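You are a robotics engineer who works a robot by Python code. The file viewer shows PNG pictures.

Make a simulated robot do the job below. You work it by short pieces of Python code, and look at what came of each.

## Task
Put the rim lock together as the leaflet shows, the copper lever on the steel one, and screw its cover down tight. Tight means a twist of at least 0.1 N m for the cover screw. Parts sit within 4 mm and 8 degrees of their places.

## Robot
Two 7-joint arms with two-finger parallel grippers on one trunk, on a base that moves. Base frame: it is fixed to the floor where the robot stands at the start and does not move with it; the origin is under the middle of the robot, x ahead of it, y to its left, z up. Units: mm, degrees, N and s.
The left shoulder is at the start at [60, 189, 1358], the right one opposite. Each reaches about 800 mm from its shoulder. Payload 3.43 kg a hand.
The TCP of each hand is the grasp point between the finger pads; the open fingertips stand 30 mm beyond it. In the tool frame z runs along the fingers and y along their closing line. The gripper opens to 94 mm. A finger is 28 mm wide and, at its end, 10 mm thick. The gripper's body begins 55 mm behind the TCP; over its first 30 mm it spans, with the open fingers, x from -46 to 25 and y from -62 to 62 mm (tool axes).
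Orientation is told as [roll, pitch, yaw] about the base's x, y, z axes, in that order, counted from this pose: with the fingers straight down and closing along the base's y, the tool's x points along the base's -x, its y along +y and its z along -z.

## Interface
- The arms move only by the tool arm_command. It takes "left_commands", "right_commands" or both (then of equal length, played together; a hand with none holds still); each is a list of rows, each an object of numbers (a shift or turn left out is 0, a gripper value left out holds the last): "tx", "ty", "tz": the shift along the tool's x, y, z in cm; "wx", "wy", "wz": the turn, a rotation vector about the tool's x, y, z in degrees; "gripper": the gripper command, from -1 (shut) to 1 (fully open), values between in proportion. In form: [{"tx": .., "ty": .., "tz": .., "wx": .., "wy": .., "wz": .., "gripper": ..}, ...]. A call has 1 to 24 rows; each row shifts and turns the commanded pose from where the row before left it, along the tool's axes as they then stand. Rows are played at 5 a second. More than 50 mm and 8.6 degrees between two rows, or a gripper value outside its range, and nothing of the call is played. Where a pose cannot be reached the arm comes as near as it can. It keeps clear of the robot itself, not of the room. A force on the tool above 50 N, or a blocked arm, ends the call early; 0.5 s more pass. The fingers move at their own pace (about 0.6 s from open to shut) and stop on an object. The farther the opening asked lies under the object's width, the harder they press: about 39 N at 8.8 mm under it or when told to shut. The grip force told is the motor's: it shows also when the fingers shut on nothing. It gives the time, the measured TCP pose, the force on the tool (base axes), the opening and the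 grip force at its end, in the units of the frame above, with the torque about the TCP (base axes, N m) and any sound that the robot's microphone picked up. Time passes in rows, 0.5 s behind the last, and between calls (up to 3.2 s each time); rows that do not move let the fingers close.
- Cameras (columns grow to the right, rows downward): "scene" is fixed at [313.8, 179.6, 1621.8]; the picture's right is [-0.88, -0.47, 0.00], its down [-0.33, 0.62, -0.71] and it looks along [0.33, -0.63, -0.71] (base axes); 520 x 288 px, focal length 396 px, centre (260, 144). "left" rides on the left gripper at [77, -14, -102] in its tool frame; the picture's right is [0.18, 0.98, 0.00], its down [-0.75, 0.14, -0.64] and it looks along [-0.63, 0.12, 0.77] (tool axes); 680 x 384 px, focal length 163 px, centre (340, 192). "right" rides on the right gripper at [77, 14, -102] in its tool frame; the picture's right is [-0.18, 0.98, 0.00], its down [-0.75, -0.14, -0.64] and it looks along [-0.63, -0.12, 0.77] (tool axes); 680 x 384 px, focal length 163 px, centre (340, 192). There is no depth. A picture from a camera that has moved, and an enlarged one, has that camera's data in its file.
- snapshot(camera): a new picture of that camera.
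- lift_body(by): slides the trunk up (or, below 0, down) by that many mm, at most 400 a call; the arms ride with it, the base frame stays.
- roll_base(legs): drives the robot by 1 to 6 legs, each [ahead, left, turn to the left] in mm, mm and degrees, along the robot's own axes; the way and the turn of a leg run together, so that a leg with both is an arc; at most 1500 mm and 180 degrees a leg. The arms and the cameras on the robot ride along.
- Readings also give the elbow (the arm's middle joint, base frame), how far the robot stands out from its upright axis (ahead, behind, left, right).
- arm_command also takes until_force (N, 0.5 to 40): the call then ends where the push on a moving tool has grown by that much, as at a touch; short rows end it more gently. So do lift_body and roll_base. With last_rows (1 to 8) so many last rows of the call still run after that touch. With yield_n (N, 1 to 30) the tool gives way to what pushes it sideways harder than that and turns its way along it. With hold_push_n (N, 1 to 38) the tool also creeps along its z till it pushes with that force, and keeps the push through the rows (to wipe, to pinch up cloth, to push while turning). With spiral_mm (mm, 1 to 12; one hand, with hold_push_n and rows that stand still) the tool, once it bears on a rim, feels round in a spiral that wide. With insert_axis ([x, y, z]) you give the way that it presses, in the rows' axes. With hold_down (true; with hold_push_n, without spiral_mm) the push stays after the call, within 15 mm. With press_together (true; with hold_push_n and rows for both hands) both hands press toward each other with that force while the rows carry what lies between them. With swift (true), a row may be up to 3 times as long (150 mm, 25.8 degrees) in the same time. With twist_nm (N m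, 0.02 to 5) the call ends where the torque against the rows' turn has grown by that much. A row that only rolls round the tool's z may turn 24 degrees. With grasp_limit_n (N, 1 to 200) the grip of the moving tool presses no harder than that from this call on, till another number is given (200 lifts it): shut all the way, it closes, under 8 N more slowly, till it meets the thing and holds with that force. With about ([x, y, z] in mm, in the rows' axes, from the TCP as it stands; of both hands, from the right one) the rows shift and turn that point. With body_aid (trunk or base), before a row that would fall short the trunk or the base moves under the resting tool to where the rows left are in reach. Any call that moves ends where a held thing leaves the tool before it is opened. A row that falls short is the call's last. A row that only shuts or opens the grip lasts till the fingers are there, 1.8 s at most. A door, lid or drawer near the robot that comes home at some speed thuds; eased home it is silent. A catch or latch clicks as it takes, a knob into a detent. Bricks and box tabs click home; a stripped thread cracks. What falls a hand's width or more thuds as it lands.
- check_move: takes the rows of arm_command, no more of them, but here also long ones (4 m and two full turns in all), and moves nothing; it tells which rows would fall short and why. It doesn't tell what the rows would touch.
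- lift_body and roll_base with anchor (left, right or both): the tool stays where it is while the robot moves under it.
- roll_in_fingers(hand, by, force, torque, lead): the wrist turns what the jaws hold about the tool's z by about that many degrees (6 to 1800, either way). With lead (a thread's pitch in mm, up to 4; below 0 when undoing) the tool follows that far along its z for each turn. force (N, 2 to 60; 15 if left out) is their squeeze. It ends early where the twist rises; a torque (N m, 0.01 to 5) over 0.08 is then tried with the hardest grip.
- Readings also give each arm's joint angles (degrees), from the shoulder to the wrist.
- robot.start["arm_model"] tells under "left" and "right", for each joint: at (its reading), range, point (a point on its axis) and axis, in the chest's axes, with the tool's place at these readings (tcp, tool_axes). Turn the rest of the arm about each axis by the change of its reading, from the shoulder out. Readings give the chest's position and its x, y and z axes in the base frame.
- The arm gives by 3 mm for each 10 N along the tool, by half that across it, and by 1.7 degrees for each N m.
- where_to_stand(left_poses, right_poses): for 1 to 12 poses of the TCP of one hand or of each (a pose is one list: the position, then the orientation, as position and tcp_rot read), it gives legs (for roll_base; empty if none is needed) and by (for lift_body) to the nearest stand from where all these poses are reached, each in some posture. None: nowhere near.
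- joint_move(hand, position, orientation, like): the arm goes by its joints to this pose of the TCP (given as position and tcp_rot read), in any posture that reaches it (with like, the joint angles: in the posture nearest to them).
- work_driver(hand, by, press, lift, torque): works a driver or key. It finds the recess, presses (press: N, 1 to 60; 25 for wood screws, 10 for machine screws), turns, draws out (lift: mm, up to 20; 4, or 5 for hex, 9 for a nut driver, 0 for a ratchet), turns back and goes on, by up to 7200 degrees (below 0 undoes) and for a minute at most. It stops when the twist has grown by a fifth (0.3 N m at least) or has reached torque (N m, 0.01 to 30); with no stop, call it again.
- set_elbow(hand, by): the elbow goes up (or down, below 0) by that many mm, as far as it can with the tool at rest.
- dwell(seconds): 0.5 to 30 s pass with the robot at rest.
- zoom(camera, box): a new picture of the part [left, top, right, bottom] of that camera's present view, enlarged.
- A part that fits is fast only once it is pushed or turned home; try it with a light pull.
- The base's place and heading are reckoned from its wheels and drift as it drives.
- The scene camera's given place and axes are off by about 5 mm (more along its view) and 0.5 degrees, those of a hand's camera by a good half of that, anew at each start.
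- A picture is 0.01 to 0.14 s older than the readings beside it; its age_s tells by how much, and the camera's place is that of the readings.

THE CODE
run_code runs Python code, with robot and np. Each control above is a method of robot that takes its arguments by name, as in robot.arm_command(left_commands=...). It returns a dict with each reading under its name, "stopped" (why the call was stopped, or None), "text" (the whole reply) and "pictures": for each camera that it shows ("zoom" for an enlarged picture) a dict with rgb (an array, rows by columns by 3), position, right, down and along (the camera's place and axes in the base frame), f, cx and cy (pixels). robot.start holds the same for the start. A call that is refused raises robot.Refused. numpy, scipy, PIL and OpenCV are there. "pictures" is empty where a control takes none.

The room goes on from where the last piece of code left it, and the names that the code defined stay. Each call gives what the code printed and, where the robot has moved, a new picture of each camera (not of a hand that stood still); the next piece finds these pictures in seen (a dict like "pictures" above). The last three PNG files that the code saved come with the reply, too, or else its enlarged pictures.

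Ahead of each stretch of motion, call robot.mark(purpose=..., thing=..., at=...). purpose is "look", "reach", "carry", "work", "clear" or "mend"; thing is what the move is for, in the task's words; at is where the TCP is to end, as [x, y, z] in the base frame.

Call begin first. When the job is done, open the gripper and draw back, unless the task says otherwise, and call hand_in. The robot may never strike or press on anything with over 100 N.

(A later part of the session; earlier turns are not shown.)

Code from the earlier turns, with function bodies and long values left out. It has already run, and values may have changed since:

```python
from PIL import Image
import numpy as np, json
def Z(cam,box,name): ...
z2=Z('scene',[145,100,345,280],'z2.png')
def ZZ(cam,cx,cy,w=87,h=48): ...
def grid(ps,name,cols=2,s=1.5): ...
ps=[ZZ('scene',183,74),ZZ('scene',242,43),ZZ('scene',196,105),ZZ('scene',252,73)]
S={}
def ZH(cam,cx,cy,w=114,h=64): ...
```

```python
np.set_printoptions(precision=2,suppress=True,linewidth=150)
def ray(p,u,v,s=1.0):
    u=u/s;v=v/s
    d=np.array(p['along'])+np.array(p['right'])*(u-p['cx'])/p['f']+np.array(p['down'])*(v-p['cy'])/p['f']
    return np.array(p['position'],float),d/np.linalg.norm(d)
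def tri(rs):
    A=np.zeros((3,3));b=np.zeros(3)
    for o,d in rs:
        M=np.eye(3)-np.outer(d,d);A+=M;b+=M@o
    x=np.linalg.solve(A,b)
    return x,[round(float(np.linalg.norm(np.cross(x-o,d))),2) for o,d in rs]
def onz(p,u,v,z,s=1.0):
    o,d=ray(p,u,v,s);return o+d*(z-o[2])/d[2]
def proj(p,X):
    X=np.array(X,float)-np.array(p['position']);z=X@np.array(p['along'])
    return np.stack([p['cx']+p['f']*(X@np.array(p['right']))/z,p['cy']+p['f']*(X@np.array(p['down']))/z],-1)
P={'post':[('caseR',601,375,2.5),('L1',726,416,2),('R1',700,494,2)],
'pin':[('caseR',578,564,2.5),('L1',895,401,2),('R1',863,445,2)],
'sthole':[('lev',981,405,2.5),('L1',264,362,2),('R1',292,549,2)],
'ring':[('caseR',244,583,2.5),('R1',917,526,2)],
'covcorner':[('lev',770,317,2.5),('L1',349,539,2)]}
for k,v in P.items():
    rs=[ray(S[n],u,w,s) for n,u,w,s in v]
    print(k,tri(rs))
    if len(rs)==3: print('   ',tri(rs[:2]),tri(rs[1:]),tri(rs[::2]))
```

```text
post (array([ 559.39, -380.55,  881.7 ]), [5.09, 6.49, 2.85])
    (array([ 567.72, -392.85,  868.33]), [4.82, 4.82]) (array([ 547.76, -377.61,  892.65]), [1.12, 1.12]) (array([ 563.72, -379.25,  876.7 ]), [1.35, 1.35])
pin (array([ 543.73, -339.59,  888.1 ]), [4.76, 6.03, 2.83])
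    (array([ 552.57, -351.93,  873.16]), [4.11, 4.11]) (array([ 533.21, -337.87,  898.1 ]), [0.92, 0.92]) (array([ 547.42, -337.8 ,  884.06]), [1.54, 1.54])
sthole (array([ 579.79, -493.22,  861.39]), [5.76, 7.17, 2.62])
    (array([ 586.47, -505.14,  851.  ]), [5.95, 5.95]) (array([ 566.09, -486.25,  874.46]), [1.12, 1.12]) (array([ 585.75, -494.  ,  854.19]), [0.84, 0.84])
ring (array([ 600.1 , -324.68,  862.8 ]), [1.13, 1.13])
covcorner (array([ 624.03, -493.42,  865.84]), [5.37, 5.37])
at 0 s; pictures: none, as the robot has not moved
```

```python
import cv2
def ortho(p,z,x0,x1,y0,y1,res=0.5,step=50,label=True):
    # image: up = +x, left=+y
    xs=np.arange(x1,x0,-res);ys=np.arange(y1,y0,-res)
    Y,X=np.meshgrid(ys,xs)
    uv=proj(p,np.stack([X,Y,np.full_like(X,z,dtype=float)],-1))
    im=cv2.remap(p['rgb'],(uv[...,0]-0.5).astype(np.float32),(uv[...,1]-0.5).astype(np.float32),cv2.INTER_CUBIC)
    if label: im=gridlines(im,x0,x1,y0,y1,res,step)
    return im
def gridlines(im,x0,x1,y0,y1,res,step):
    im=np.ascontiguousarray(im);ov=im.copy()
    for x in np.arange(np.ceil(x0/step)*step,x1,step):
        r=int(round((x1-x)/res));cv2.line(ov,(0,r),(im.shape[1],r),(0,255,255),1)
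    for y in np.arange(np.ceil(y0/step)*step,y1,step):
        c=int(round((y1-y)/res));cv2.line(ov,(c,0),(c,im.shape[0]),(0,255,255),1)
    im=cv2.addWeighted(im,0.7,ov,0.3,0)
    for x in np.arange(np.ceil(x0/step)*step,x1,step):
        r=int(round((x1-x)/res));cv2.putText(im,'%d'%x,(2,r-2),0,0.45,(255,255,0),1)
    for y in np.arange(np.ceil(y0/step)*step,y1,step):
        c=int(round((y1-y)/res));cv2.putText(im,'%d'%y,(c+2,12),0,0.45,(255,255,0),1)
    return im
Image.fromarray(ortho(z2,853,420,880,-760,-60,0.5)).save('a.png')
Image.fromarray(ortho(robot.start['pictures']['scene'],845,300,1200,-1200,300,1.2,100)).save('b.png')
```

```text
at 0 s; pictures: a.png, b.png
```

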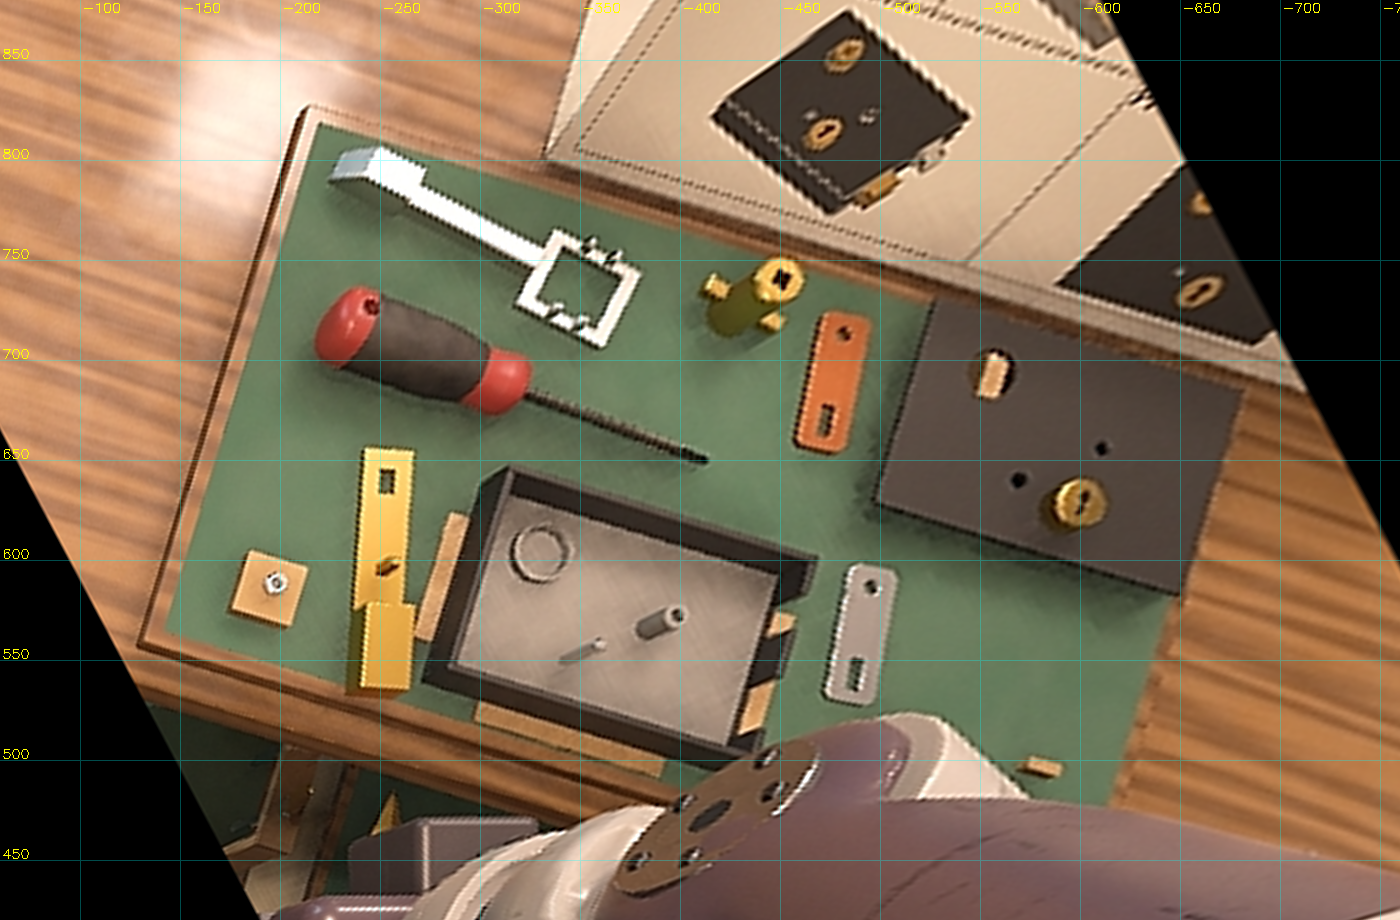

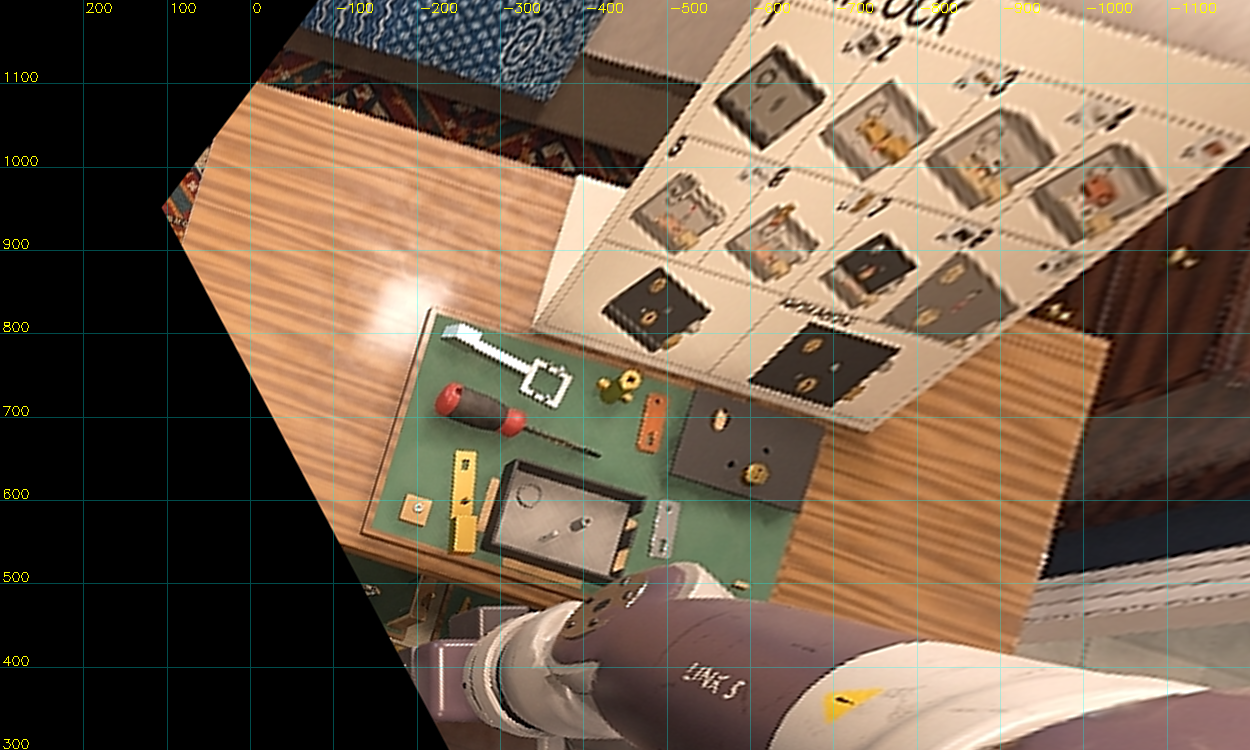

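```python
S['Lb']=ZH('left',300,96,340,192);S['Rb']=ZH('right',370,96,340,192)
grid([S['Lb'],S['Rb']],'a.png',1,2)
S['fing']=ZZ('scene',395,250)
S['Lf']=ZH('left',270,178,142,80);S['Lf2']=ZH('left',410,195,142,80)
grid([S['fing']],'b.png',1,2.5)
grid([S['Lf'],S['Lf2']],'c.png',1,2)
```

```text
at 0 s; pictures: a.png, b.png, c.png
```

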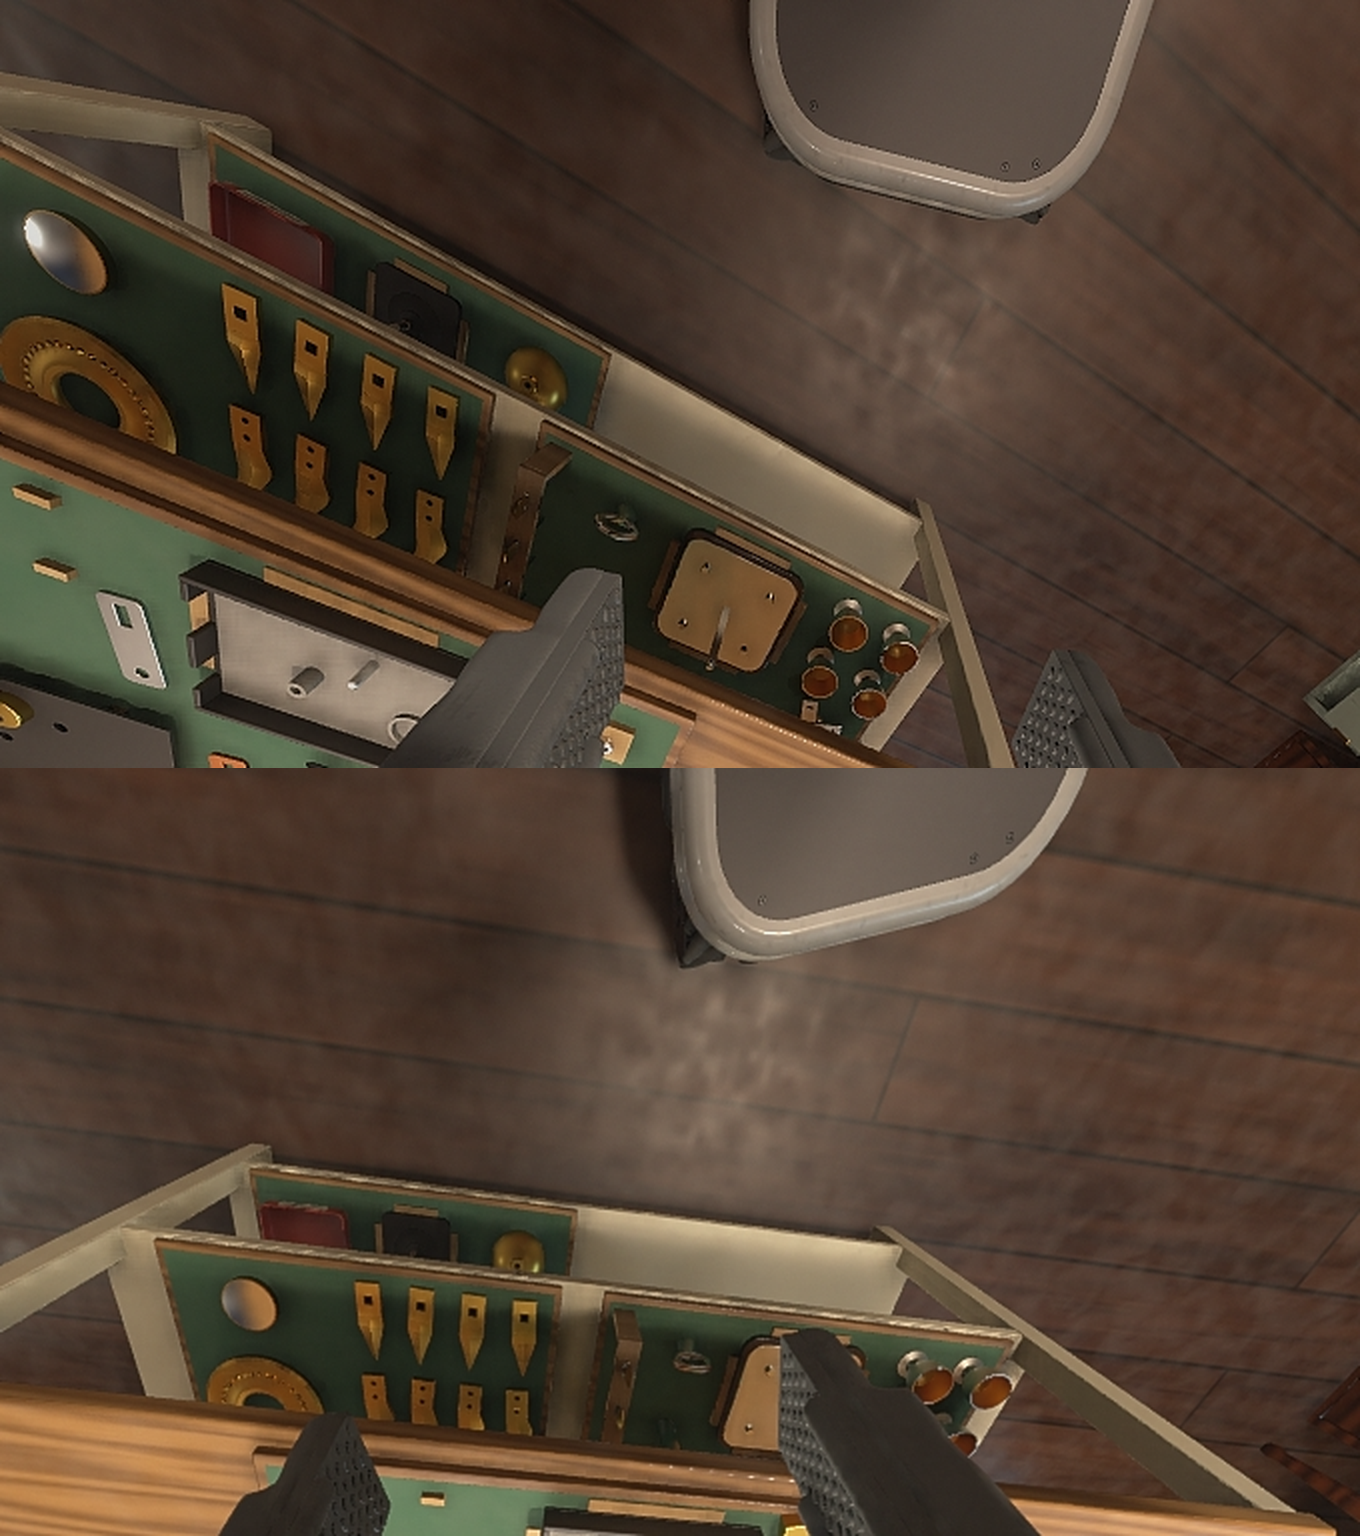

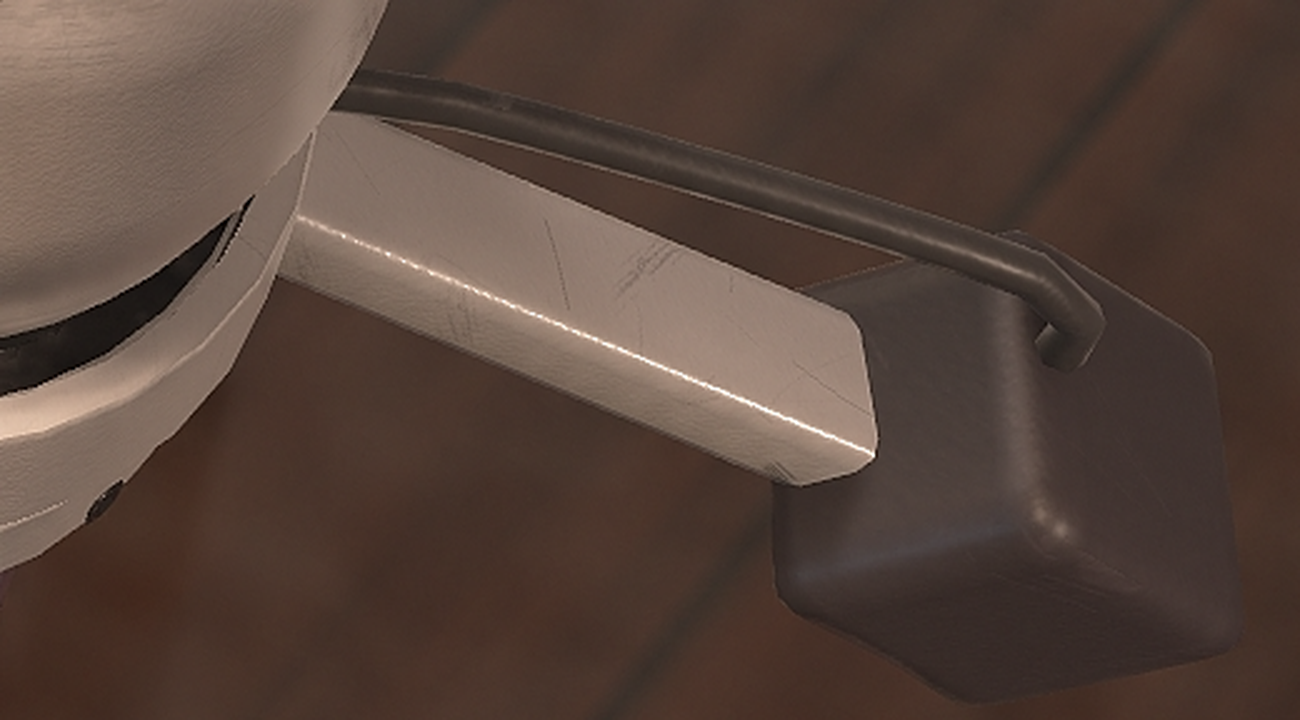

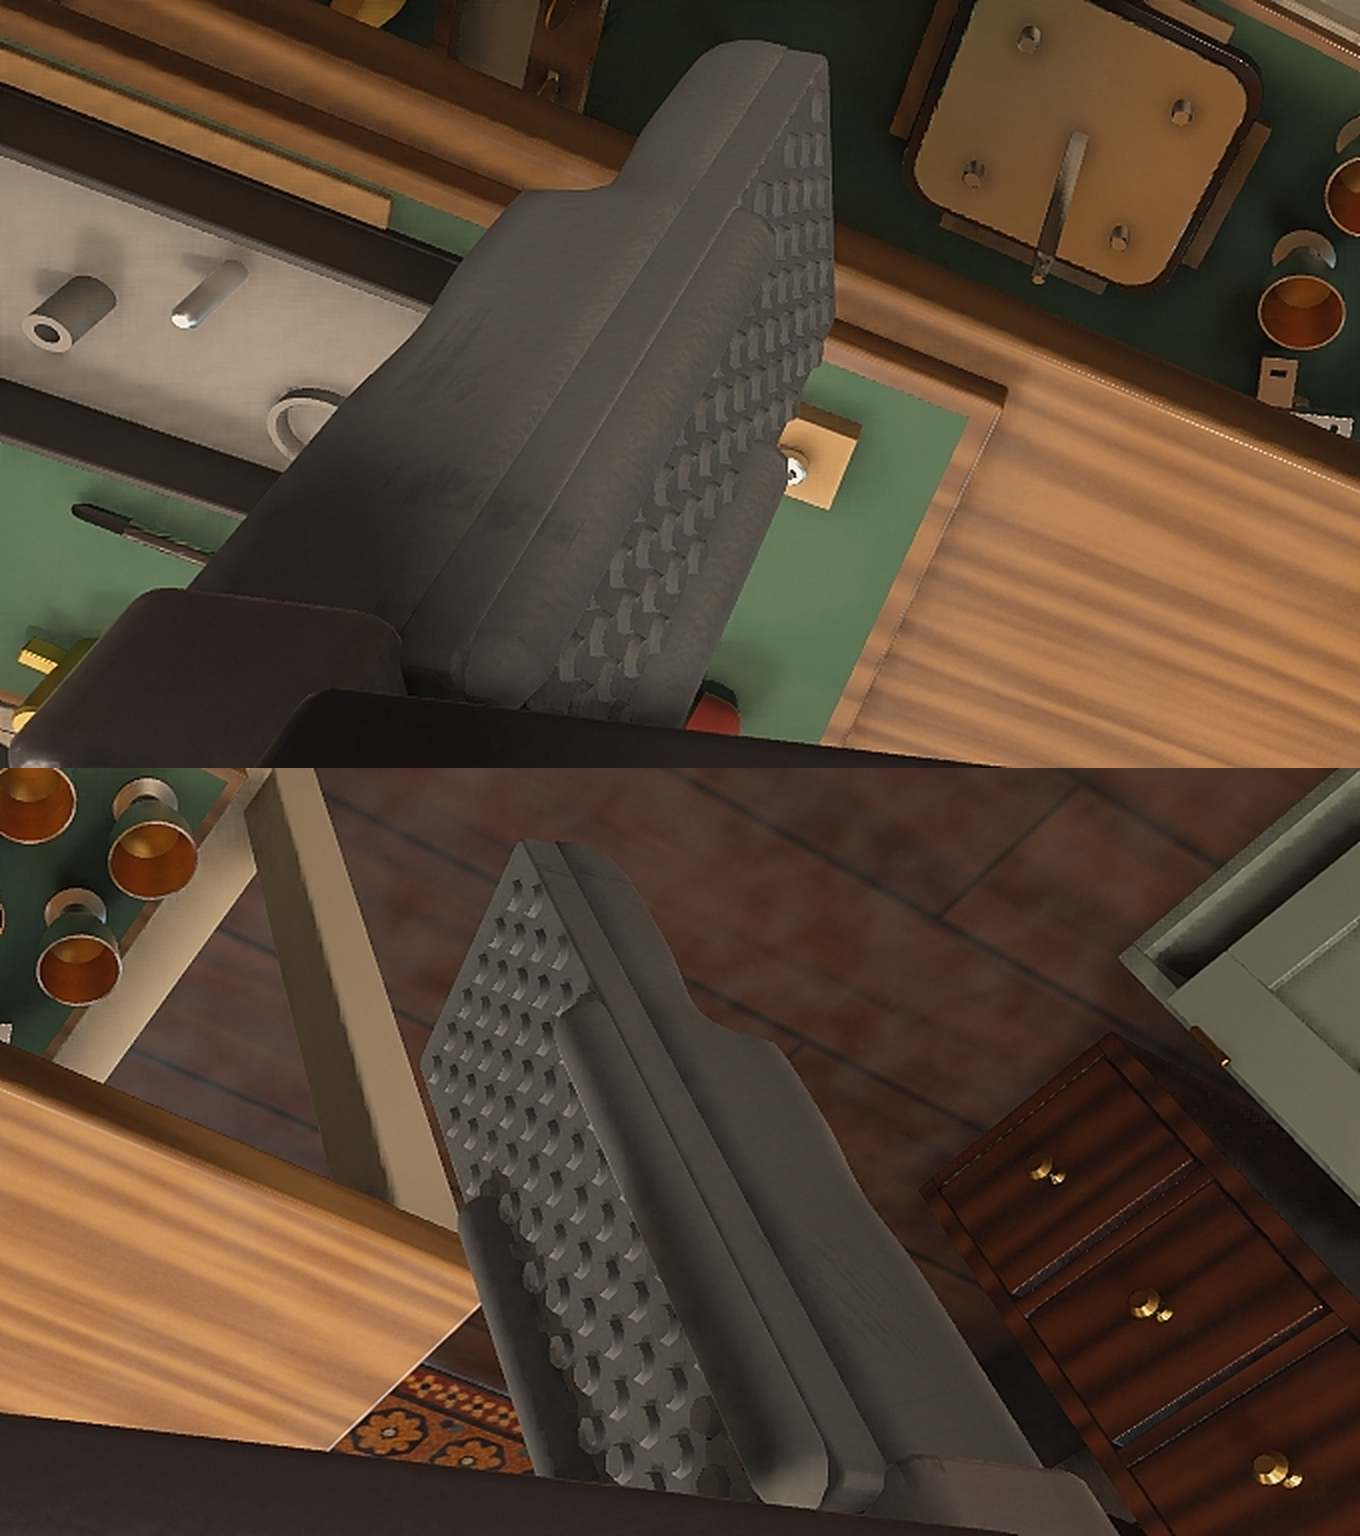

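```python
from scipy.spatial.transform import Rotation as Rot
from scipy.optimize import least_squares
R0=np.diag([-1.,1,-1])
def RM(rpy): return Rot.from_euler('xyz',rpy,degrees=True).as_matrix()@R0
def RPY(R): return Rot.from_matrix(R@R0).as_euler('xyz',degrees=True)
st=robot.start
Rl=RM(st['left_tcp_rot']);pl=np.array(st['left_position'])
def toolray(p,u,v,s,R=Rl,t=pl):
    o,d=ray(p,u,v,s);return R.T@(o-t),R.T@d
def onplane(r,ax,val):
    o,d=r;return o+d*(val-o[ax])/d[ax]
print('inner face -y finger')
for uv in [(826,57),(835,325),(738,207),(470,650)]: print(onplane(toolray(S['Lf'],*uv,2),1,-47))
print('inner face +y')
for uv in [(524,840-768),(421,1068-768),(590,992-768),(460,1212-768)]: print(onplane(toolray(S['Lf2'],*uv,2),1,47))
print('side outline x=14')
for uv in [(826,57),(790,47),(740,40),(705,55),(650,120),(610,185),(520,192),(465,260),(400,350),(190,585),(770,235)]: print(onplane(toolray(S['Lf'],*uv,2),0,14))
n=np.array([np.cos(np.radians(-16)),np.sin(np.radians(-16)),0]);tt=np.array([-n[1],n[0],0])
for a,b in [((270,130),(268,1147-768)),((917,499),(876,1228-768)),((947,617),(1020,1334-768)),((813,105),(762,901-768)),((1005,167),(973,858-768)),((1036,164),(1010,838-768)),((770,157),(682,966-768))]:
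    x,e=tri([ray(S['Lb'],*a,2),ray(S['Rb'],*b,2)]);print(x,e,'n',x@n,'t',x@tt)
# arm model
def FK(q,hand='left'):
    m=st['arm_model'][hand];R=np.eye(3);t=np.zeros(3);pts=[]
    for i in range(7):
        pt=np.array(m['point'][i]);ax=np.array(m['axis'][i]);ax=ax/np.linalg.norm(ax)
        pts.append(R@pt+t)
        Ri=Rot.from_rotvec(ax*np.radians(q[i]-m['at'][i])).as_matrix()
        t=R@(pt-Ri@pt)+t;R=R@Ri
    return R@np.array(m['tcp'])+t,R@np.array(m['tool_axes']).T,pts
def IK(p,R,q0,hand='left'):
    rg=np.array(st['arm_model'][hand]['range'])
    def f(q):
        a,B,_=FK(q,hand);return np.r_[a-p,300*Rot.from_matrix(B@R.T).as_rotvec(),0.01*(q-q0)]
    r=least_squares(f,np.clip(q0,rg[:,0]+1,rg[:,1]-1),bounds=(rg[:,0],rg[:,1]));return r.x,np.linalg.norm(r.fun[:6])
poses={'bolt':([565,-250,890],-2),'case':([520,-400,890],74),'st':([565,-490,886],-12),'cu':([695,-477,886],-12),'latch':([770,-290,888],64),'latchhi':([770,-290,980],64),'latchpl':([580,-390,890],-106),'fol':([722,-428,910],-30),'cov':([620,-588,900],74),'covhi':([620,-588,980],74),'scr':([582,-190,900],74)}
for bn,bt,zc in [(235,-369,1357),(235,-369,1257),(235,-369,1200)]:
    B=bn*n+bt*tt+[0,0,zc];Rb=Rot.from_euler('z',-16,degrees=True).as_matrix();print(B)
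    for k,(p,y) in poses.items():
        q0=np.array([0,50,20,80,0,30,y+16.])
        q,e=IK(Rb.T@(np.array(p)-B),Rb.T@RM([0,0,y]),q0);print('  ',k,q.round(0),round(e,1))
print(robot.where_to_stand(left_poses=[list(p)+[0,0,y] for p,y in poses.values()])['text'])
print(robot.where_to_stand(right_poses=[list(p)+[0,0,y] for p,y in poses.values()])['text'])
```

```text
inner face -y finger
[ 17.02 -47.    22.08]
[-10.22 -47.    22.43]
[ 16.53 -47.    -2.73]
[ 16.34 -47.   -47.6 ]
inner face +y
[15.19 47.   25.72]
[-12.34  47.    25.8 ]
[14.14 47.    2.59]
[-13.68  47.     5.22]
side outline x=14
[ 14.   -48.62  28.22]
[ 14.   -51.9   28.96]
[ 14.   -56.09  28.66]
[ 14.   -57.87  24.75]
[ 14.   -58.26  12.16]
[ 14.   -57.64   1.61]
[ 14.   -62.91  -1.27]
[ 14.   -62.79 -10.78]
[ 14.   -62.23 -21.52]
[ 14.   -62.89 -43.43]
[ 14.   -45.15  -1.77]
[ 313.43 -847.86   23.9 ] [1.69, 1.69] n 534.9883855672825 t -728.6206694054493
[617.31 122.84  26.64] [3.57, 3.57] n 559.5407610687819 t 288.23393025335116
[613.6  117.63 489.74] [1.3, 1.3] n 557.4021165382286 t 282.2041555294726
[ 178.51 -129.51  265.27] [2.13, 2.13] n 207.295750230414 t -75.28601013730048
[186.21  86.46 258.61] [2.01, 2.01] n 155.1620925342363 t 134.43507808909135
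[178.15 118.13 263.71] [2.15, 2.15] n 138.69035339088333 t 162.65803707824978
[ 217.06 -186.74   58.18] [1.07, 1.07] n 260.12324281975447 t -119.67381821850972
[ 124.19 -419.48 1357.  ]
   bolt [16. 65. 35. 80. -8.  1.  6.] 0.0
   case [-11.  63.  37.  81.   5.  -1.  96.] 0.0
   st [-20.  74.  24.  67.  -0.  15.  24.] 0.0
   cu [-10.  99.   2.  37.  -0.  42.  14.] 0.0
   latch [ 12. 115. -12.  21.  -0.  55.  68.] 4.9
   latchhi [12. 84.  4. 45. -0. 47. 68.] 0.0
   latchpl [ -6.  69.  29.  74.  -1.   8. -84.] 0.0
   fol [ -4.  94.   3.  40.  -0.  42. -10.] 0.0
   cov [-25.  94.   4.  41.  -0.  41. 115.] 0.0
   covhi [-25.  76.  10.  55.  -0.  39. 115.] 0.0
   scr [26. 65. 31. 79. -1.  5. 65.] 0.0
[ 124.19 -419.48 1257.  ]
   bolt [16. 46. 34. 96. -1.  4. -1.] 0.0
   case [-11.  44.  36.  96.  -1.   3. 102.] 0.0
   st [-20.  55.  26.  81.  -0.  18.  24.] 0.0
   cu [-10.  75.  10.  55.  -0.  40.  14.] 0.0
   latch [12. 82.  5. 46. -0. 47. 68.] 0.0
   latchhi [12. 67.  7. 56. -0. 50. 68.] 0.0
   latchpl [ -6.  50.  30.  88.  -0.  12. -84.] 0.0
   fol [ -4.  72.  10.  56.  -0.  42. -10.] 0.0
   cov [-25.  72.  11.  57.  -0.  40. 115.] 0.0
   covhi [-25.  60.  11.  64.  -0.  44. 115.] 0.0
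   scr [26. 46. 31. 93. -1.  9. 65.] 0.0
[ 124.19 -419.48 1200.  ]
   bolt [ 16.  36.  32. 103.  -1.   9.  -2.] 0.0
   case [-11.  35.  33. 104.  -0.   8. 102.] 0.0
   st [-20.  46.  25.  87.  -0.  22.  24.] 0.0
   cu [-10.  66.  11.  61.  -0.  42.  14.] 0.0
   latch [12. 72.  7. 53. -0. 48. 68.] 0.0
   latchhi [12. 60.  6. 59. -0. 55. 68.] 0.0
   latchpl [ -6.  41.  28.  95.  -0.  16. -84.] 0.0
   fol [ -4.  64.  10.  61.  -0.  45. -10.] 0.0
   cov [-25.  63.  12.  63.  -0.  43. 115.] 0.0
   covhi [-25.  53.  10.  67.  -0.  49. 115.] 0.0
   scr [ 26.  37.  29. 100.  -0.  14.  64.] 0.0
legs: [[150.0, -375.0, 0.0], [0.0, 0.0, -30.0]]
by: -200.0
legs: [[150.0, -150.0, 0.0], [0.0, 0.0, 30.0]]
by: -200.0
at 0 s; pictures: scene
```

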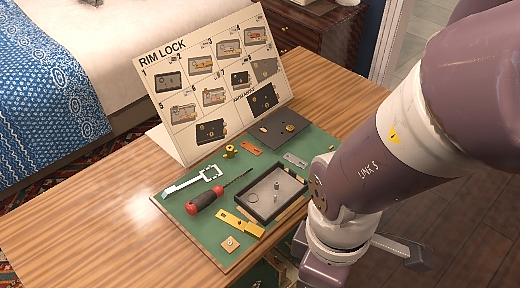

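```python
B=215*n-369*tt
th=np.radians(-16);V=np.array([[np.sin(th)/th,-(1-np.cos(th))/th],[(1-np.cos(th))/th,np.sin(th)/th]])
leg=np.linalg.solve(V,B[:2]);print(B,leg)
endp=B+343*n-71*tt+[0,0,985]
robot.mark(purpose='reach',thing='rim lock parts on the mat',at=[round(float(v)) for v in endp])
r=robot.roll_base(legs=[[float(leg[0]),float(leg[1]),-16.0]])
print(r['text'])
rA=r
```

```text
[ 104.96 -413.97    0.  ] [ 162.08 -396.62]
time_s: 3.3
left_position: [414.8, -576.8, 1135.2]
left_tcp_rot: [0.1, 0.1, -16.1]
left_force: [-0.3, -0.5, 0.5]
left_moment: [0.03, 0.0, 0.01]
left_width: 94.0
left_grip_force: 0.0
left_joint angles: [-42.3, 32.5, 17.5, 103.4, 0.0, 26.7, 42.3]
left_elbow: [332.8, -442.9, 1568.2]
right_position: [279.4, -851.5, 1126.8]
right_tcp_rot: [0.1, 0.1, -16.1]
right_force: [0.8, -0.7, 0.4]
right_moment: [-0.01, 0.01, -0.03]
right_width: 94.1
right_grip_force: 0.0
right_joint angles: [38.3, 18.4, 30.4, 117.5, 0.0, 13.7, -38.2]
right_elbow: [219.3, -769.5, 1587.7]
trunk travel left (down, up): [-930.0, 60.0]
robot x, y, heading: [104.5, -413.7, -16.2]
stands out: [398.0, 231.0, 280.0, 432.0]
chest position: [105.1, -417.3, 1356.9]
chest axes: [[0.9607, -0.2776, -0.0011], [0.2777, 0.9607, 0.0014], [0.0006, -0.0017, 1.0]]
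at 3 s; pictures: scene, right, left
```

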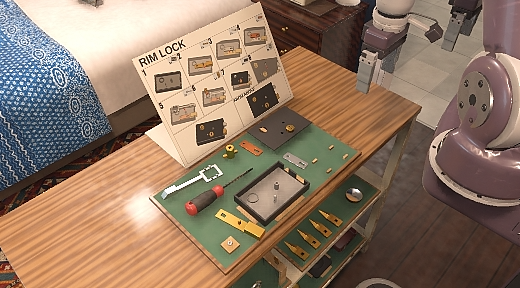

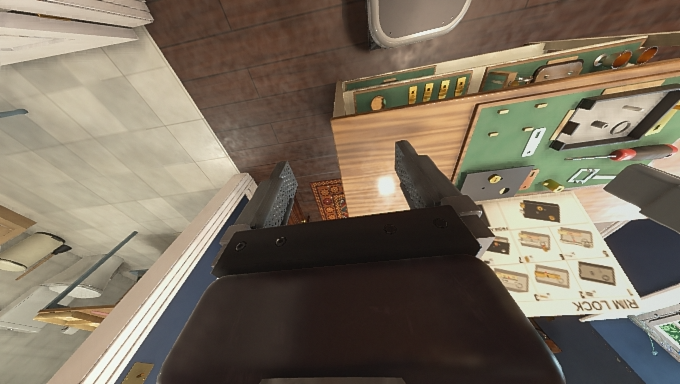

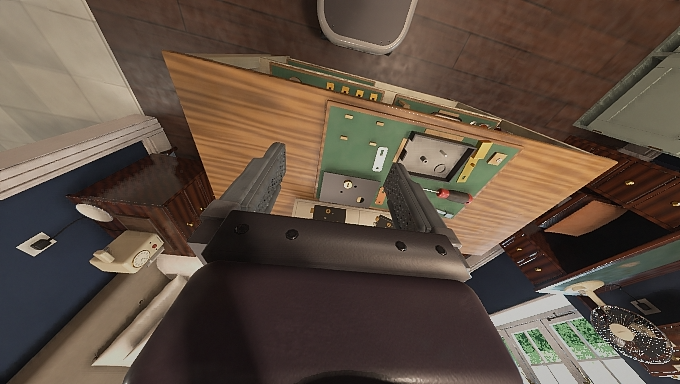

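```python
import time
DIM={'scene':(520,288,87,48),'left':(680,384,114,64),'right':(680,384,114,64)}
def mosaic(cam,box):
    W,H,w,h=DIM[cam]
    l,t,r,b=box;l=max(0,int(l));t=max(0,int(t));r=min(W,int(np.ceil(r)));b=min(H,int(np.ceil(b)))
    if r-l<w: l=min(max(0,(l+r-w)//2),W-w);r=l+w
    if b-t<h: t=min(max(0,(t+b-h)//2),H-h);b=t+h
    nx=int(np.ceil((r-l-w)/(w-2)))+1;ny=int(np.ceil((b-t-h)/(h-2)))+1
    tiles=[]
    for y in np.linspace(t,b-h,ny).round():
        for x in np.linspace(l,r-w,nx).round():
            tiles.append(robot.zoom(camera=cam,box=[int(x),int(y),int(x+w),int(y+h)])['pictures']['zoom'])
    return stitch(tiles,cam)
def stitch(tiles,cam):
    f=max(p['f'] for p in tiles);Hh,Ww=tiles[0]['rgb'].shape[:2]
    x0=min(-p['cx']*f/p['f'] for p in tiles);x1=max((Ww-p['cx'])*f/p['f'] for p in tiles)
    y0=min(-p['cy']*f/p['f'] for p in tiles);y1=max((Hh-p['cy'])*f/p['f'] for p in tiles)
    sz=(int(x1-x0),int(y1-y0));acc=np.zeros((sz[1],sz[0],3),np.float32);wt=np.zeros((sz[1],sz[0]),np.float32)
    wy=np.minimum(np.arange(Hh),np.arange(Hh)[::-1]);wx=np.minimum(np.arange(Ww),np.arange(Ww)[::-1])
    m=(np.minimum(np.minimum.outer(wy,wx),8)+0.01).astype(np.float32)
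    for p in tiles:
        s=f/p['f'];M=np.array([[s,0,(0.5-p['cx'])*s-x0-0.5],[0,s,(0.5-p['cy'])*s-y0-0.5]])
        mm=cv2.warpAffine(m,M,sz)/s**6
        acc+=cv2.warpAffine(p['rgb'].astype(np.float32),M,sz,flags=cv2.INTER_CUBIC,borderMode=cv2.BORDER_REPLICATE)*mm[...,None];wt+=mm
    out={k:np.array(tiles[-1][k],float) for k in('position','right','down','along')}
    out.update(rgb=np.clip(acc/np.maximum(wt,1e-6)[...,None],0,255).astype(np.uint8),f=f,cx=-x0,cy=-y0,cam=cam)
    out['spread']=np.ptp(np.array([p['position'] for p in tiles]),axis=0)
    return out
Vw={}
t0=time.time()
Vw['S0']=mosaic('scene',[145,100,368,280])
Vw['L1']=mosaic('left',[315,98,525,222])
Vw['R1']=mosaic('right',[455,80,680,200])
Vw['L0']=stitch([S['L1'],S['L2'],S['Lf']],'left');Vw['R0']=stitch([S['R1']],'right')
Vw['Sh1']=mosaic('scene',[335,15,420,100])
print(time.time()-t0,[(k,v['rgb'].shape,v['spread']) for k,v in Vw.items()])
for k,nm in zip(['S0','L1','R1'],'abc'): Image.fromarray(Vw[k]['rgb']).save(nm+'.png')
print(robot.snapshot(camera='scene')['text'])
```

```text
12.084373474121094 [('S0', (1076, 1332, 3), array([0., 0., 0.])), ('L1', (741, 1252, 3), array([0., 0., 0.])), ('R1', (718, 1342, 3), array([0., 0., 0.])), ('L0', (658, 1735, 3), array([0., 0., 0.])), ('R0', (384, 680, 3), array([0., 0., 0.])), ('Sh1', (509, 520, 3), array([0., 0., 0.]))]
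taken
at 3 s; pictures: a.png, b.png, c.png
```

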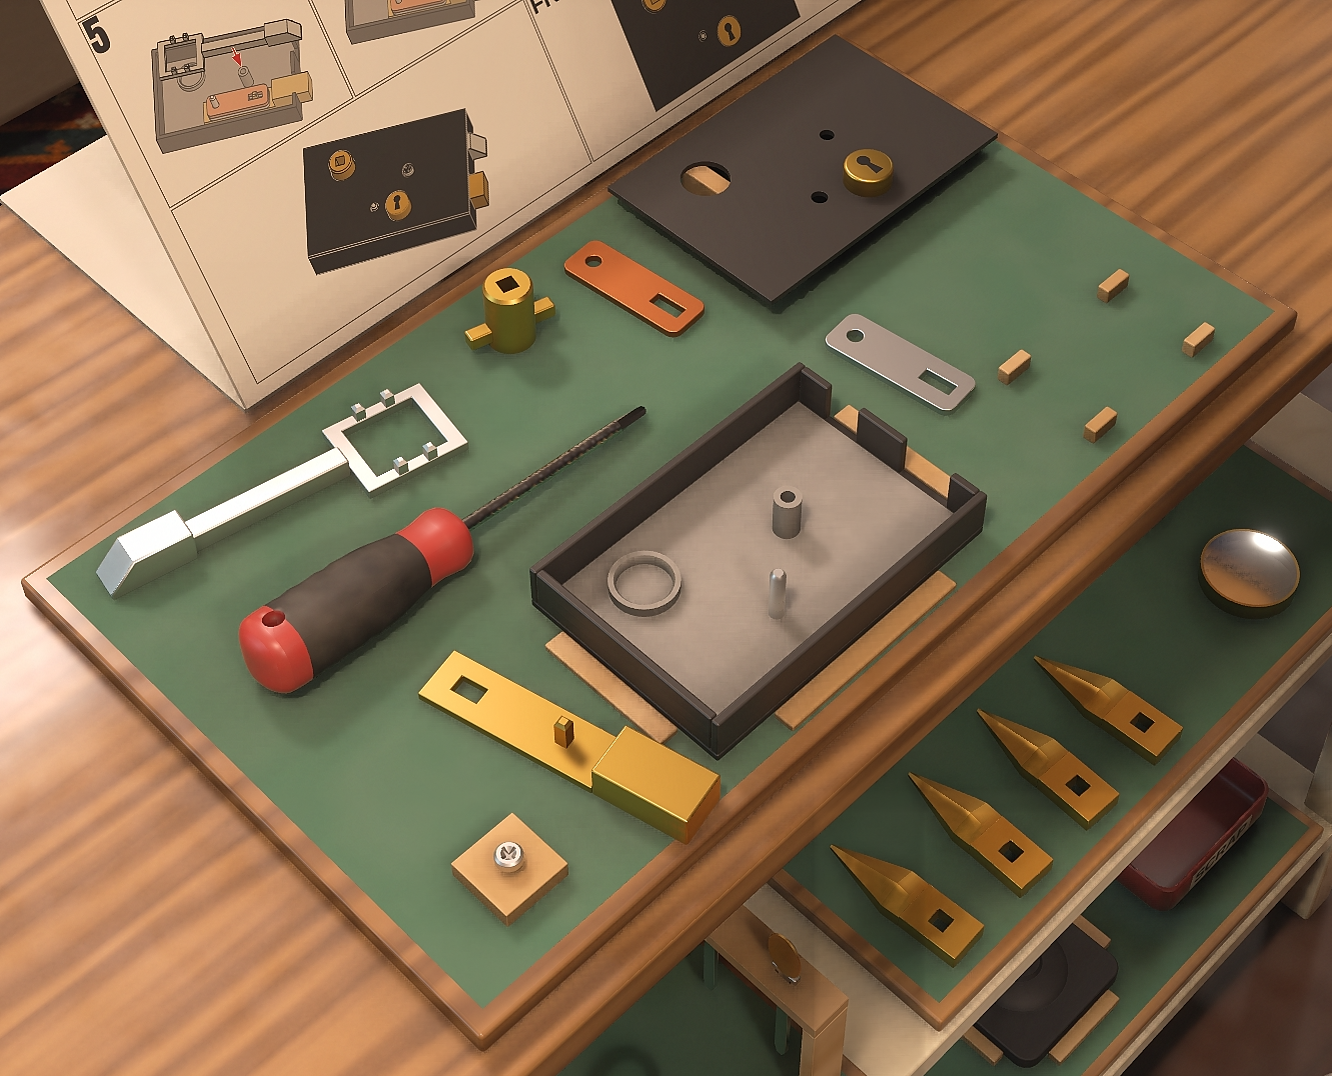

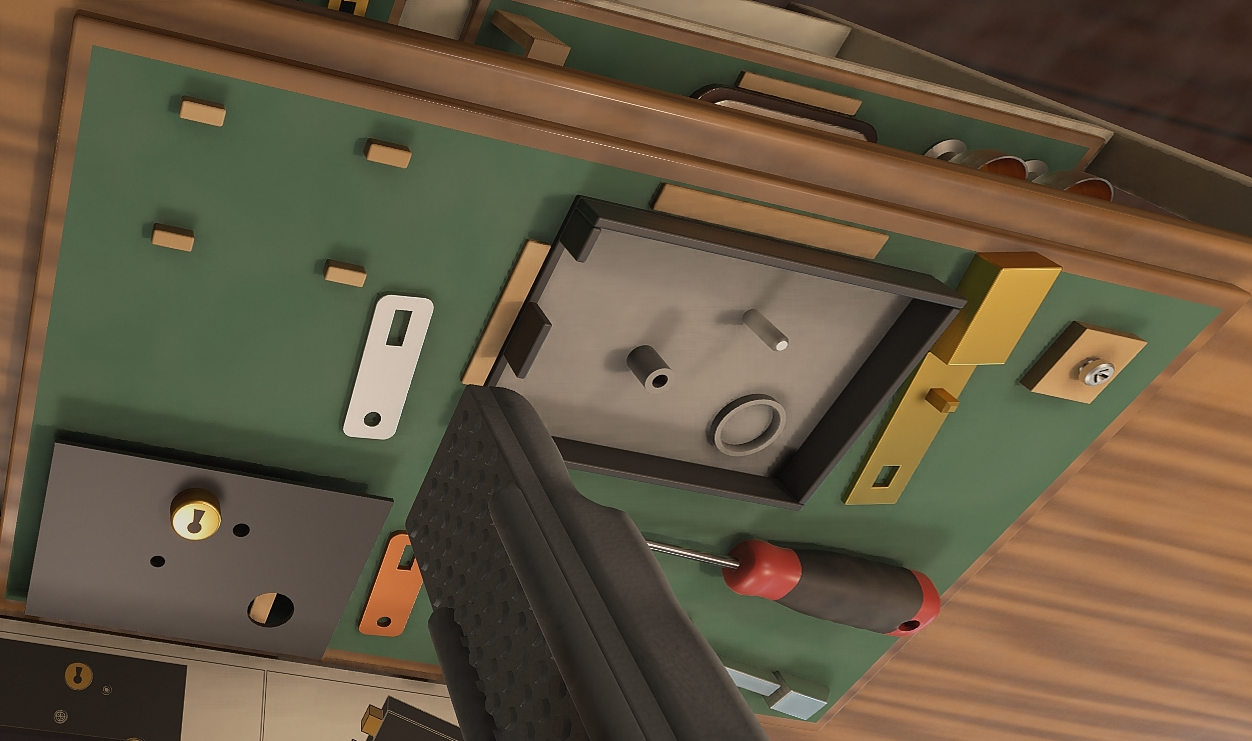

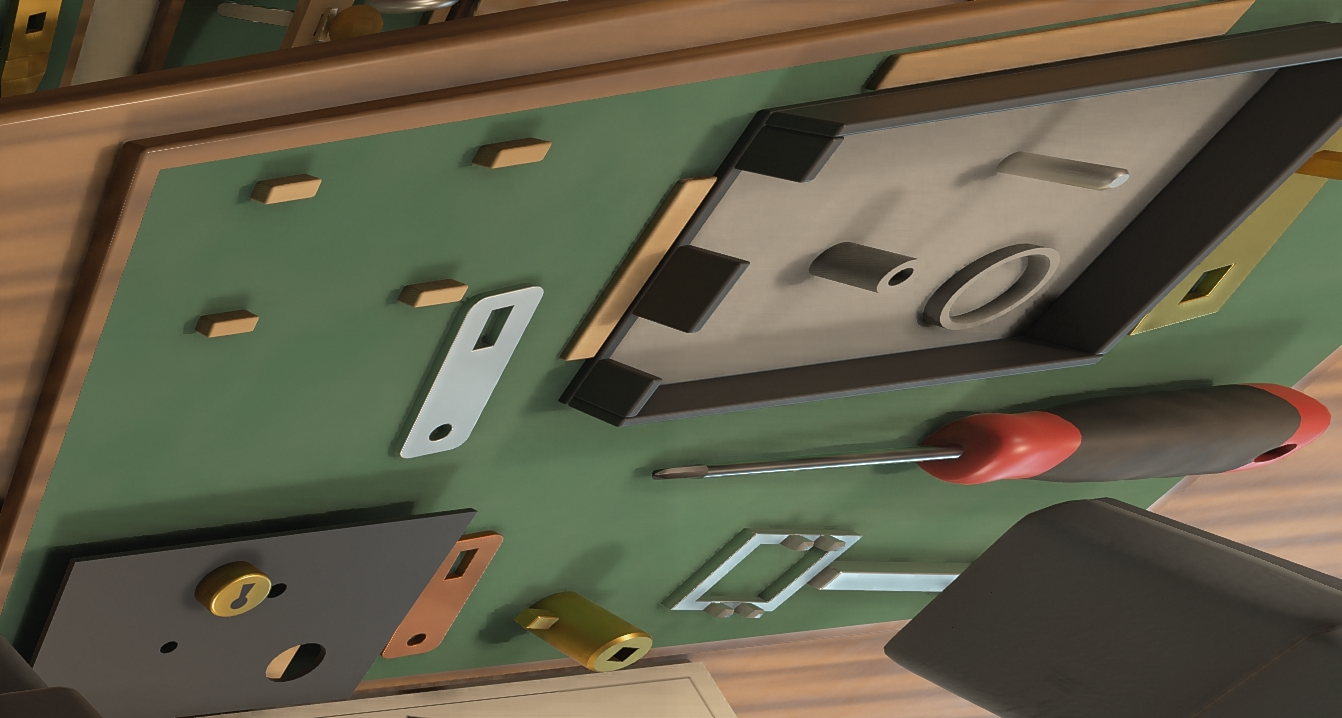

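```python
robot.mark(purpose='reach',thing='rim lock parts on the mat',at=[415,-577,985])
r=robot.lift_body(by=-150);print(r['text']);last=r
Vw['L2']=mosaic('left',[290,60,680,290])
Vw['Sh2']=mosaic('scene',[325,50,412,140])
Image.fromarray(Vw['L2']['rgb']).save('a.png');Image.fromarray(Vw['Sh2']['rgb']).resize((1040,1080)).save('b.png')
print({k:v for k,v in Vw['L2'].items() if k!='rgb'},Vw['L2']['rgb'].shape)
```

```text
time_s: 5.7
left_position: [415.5, -576.9, 985.6]
left_tcp_rot: [0.1, 0.1, -16.1]
left_force: [0.4, -0.4, -0.2]
left_moment: [-0.01, 0.0, 0.01]
left_width: 94.0
left_grip_force: 0.1
left_joint angles: [-42.3, 32.3, 17.9, 103.0, 0.0, 26.9, 42.3]
left_elbow: [337.2, -441.9, 1418.8]
right_position: [279.6, -849.7, 975.0]
right_tcp_rot: [0.1, 0.1, -16.1]
right_force: [0.9, 0.3, 0.6]
right_moment: [0.0, 0.0, -0.02]
right_width: 94.1
right_grip_force: 0.1
right_joint angles: [38.3, 18.5, 30.3, 117.4, 0.0, 13.8, -38.3]
right_elbow: [220.3, -769.8, 1437.3]
trunk travel left (down, up): [-780.0, 210.0]
robot x, y, heading: [104.5, -413.6, -16.2]
stands out: [398.0, 231.0, 280.0, 432.0]
chest position: [104.8, -416.8, 1207.4]
chest axes: [[0.9607, -0.2776, -0.001], [0.2776, 0.9607, 0.0013], [0.0006, -0.0015, 1.0]]
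{'position': array([ 337.5, -570.2, 1087.8]), 'right': array([0.09, 1.  , 0.  ]), 'down': array([ 0.76, -0.07,  0.64]), 'along': array([ 0.64, -0.06, -0.77]), 'f': 974.3, 'cx': 298.2, 'cy': 788.5, 'cam': 'left', 'spread': array([0., 0., 0.])} (1374, 2326, 3)
at 6 s; pictures: scene, right, left, b.png
```

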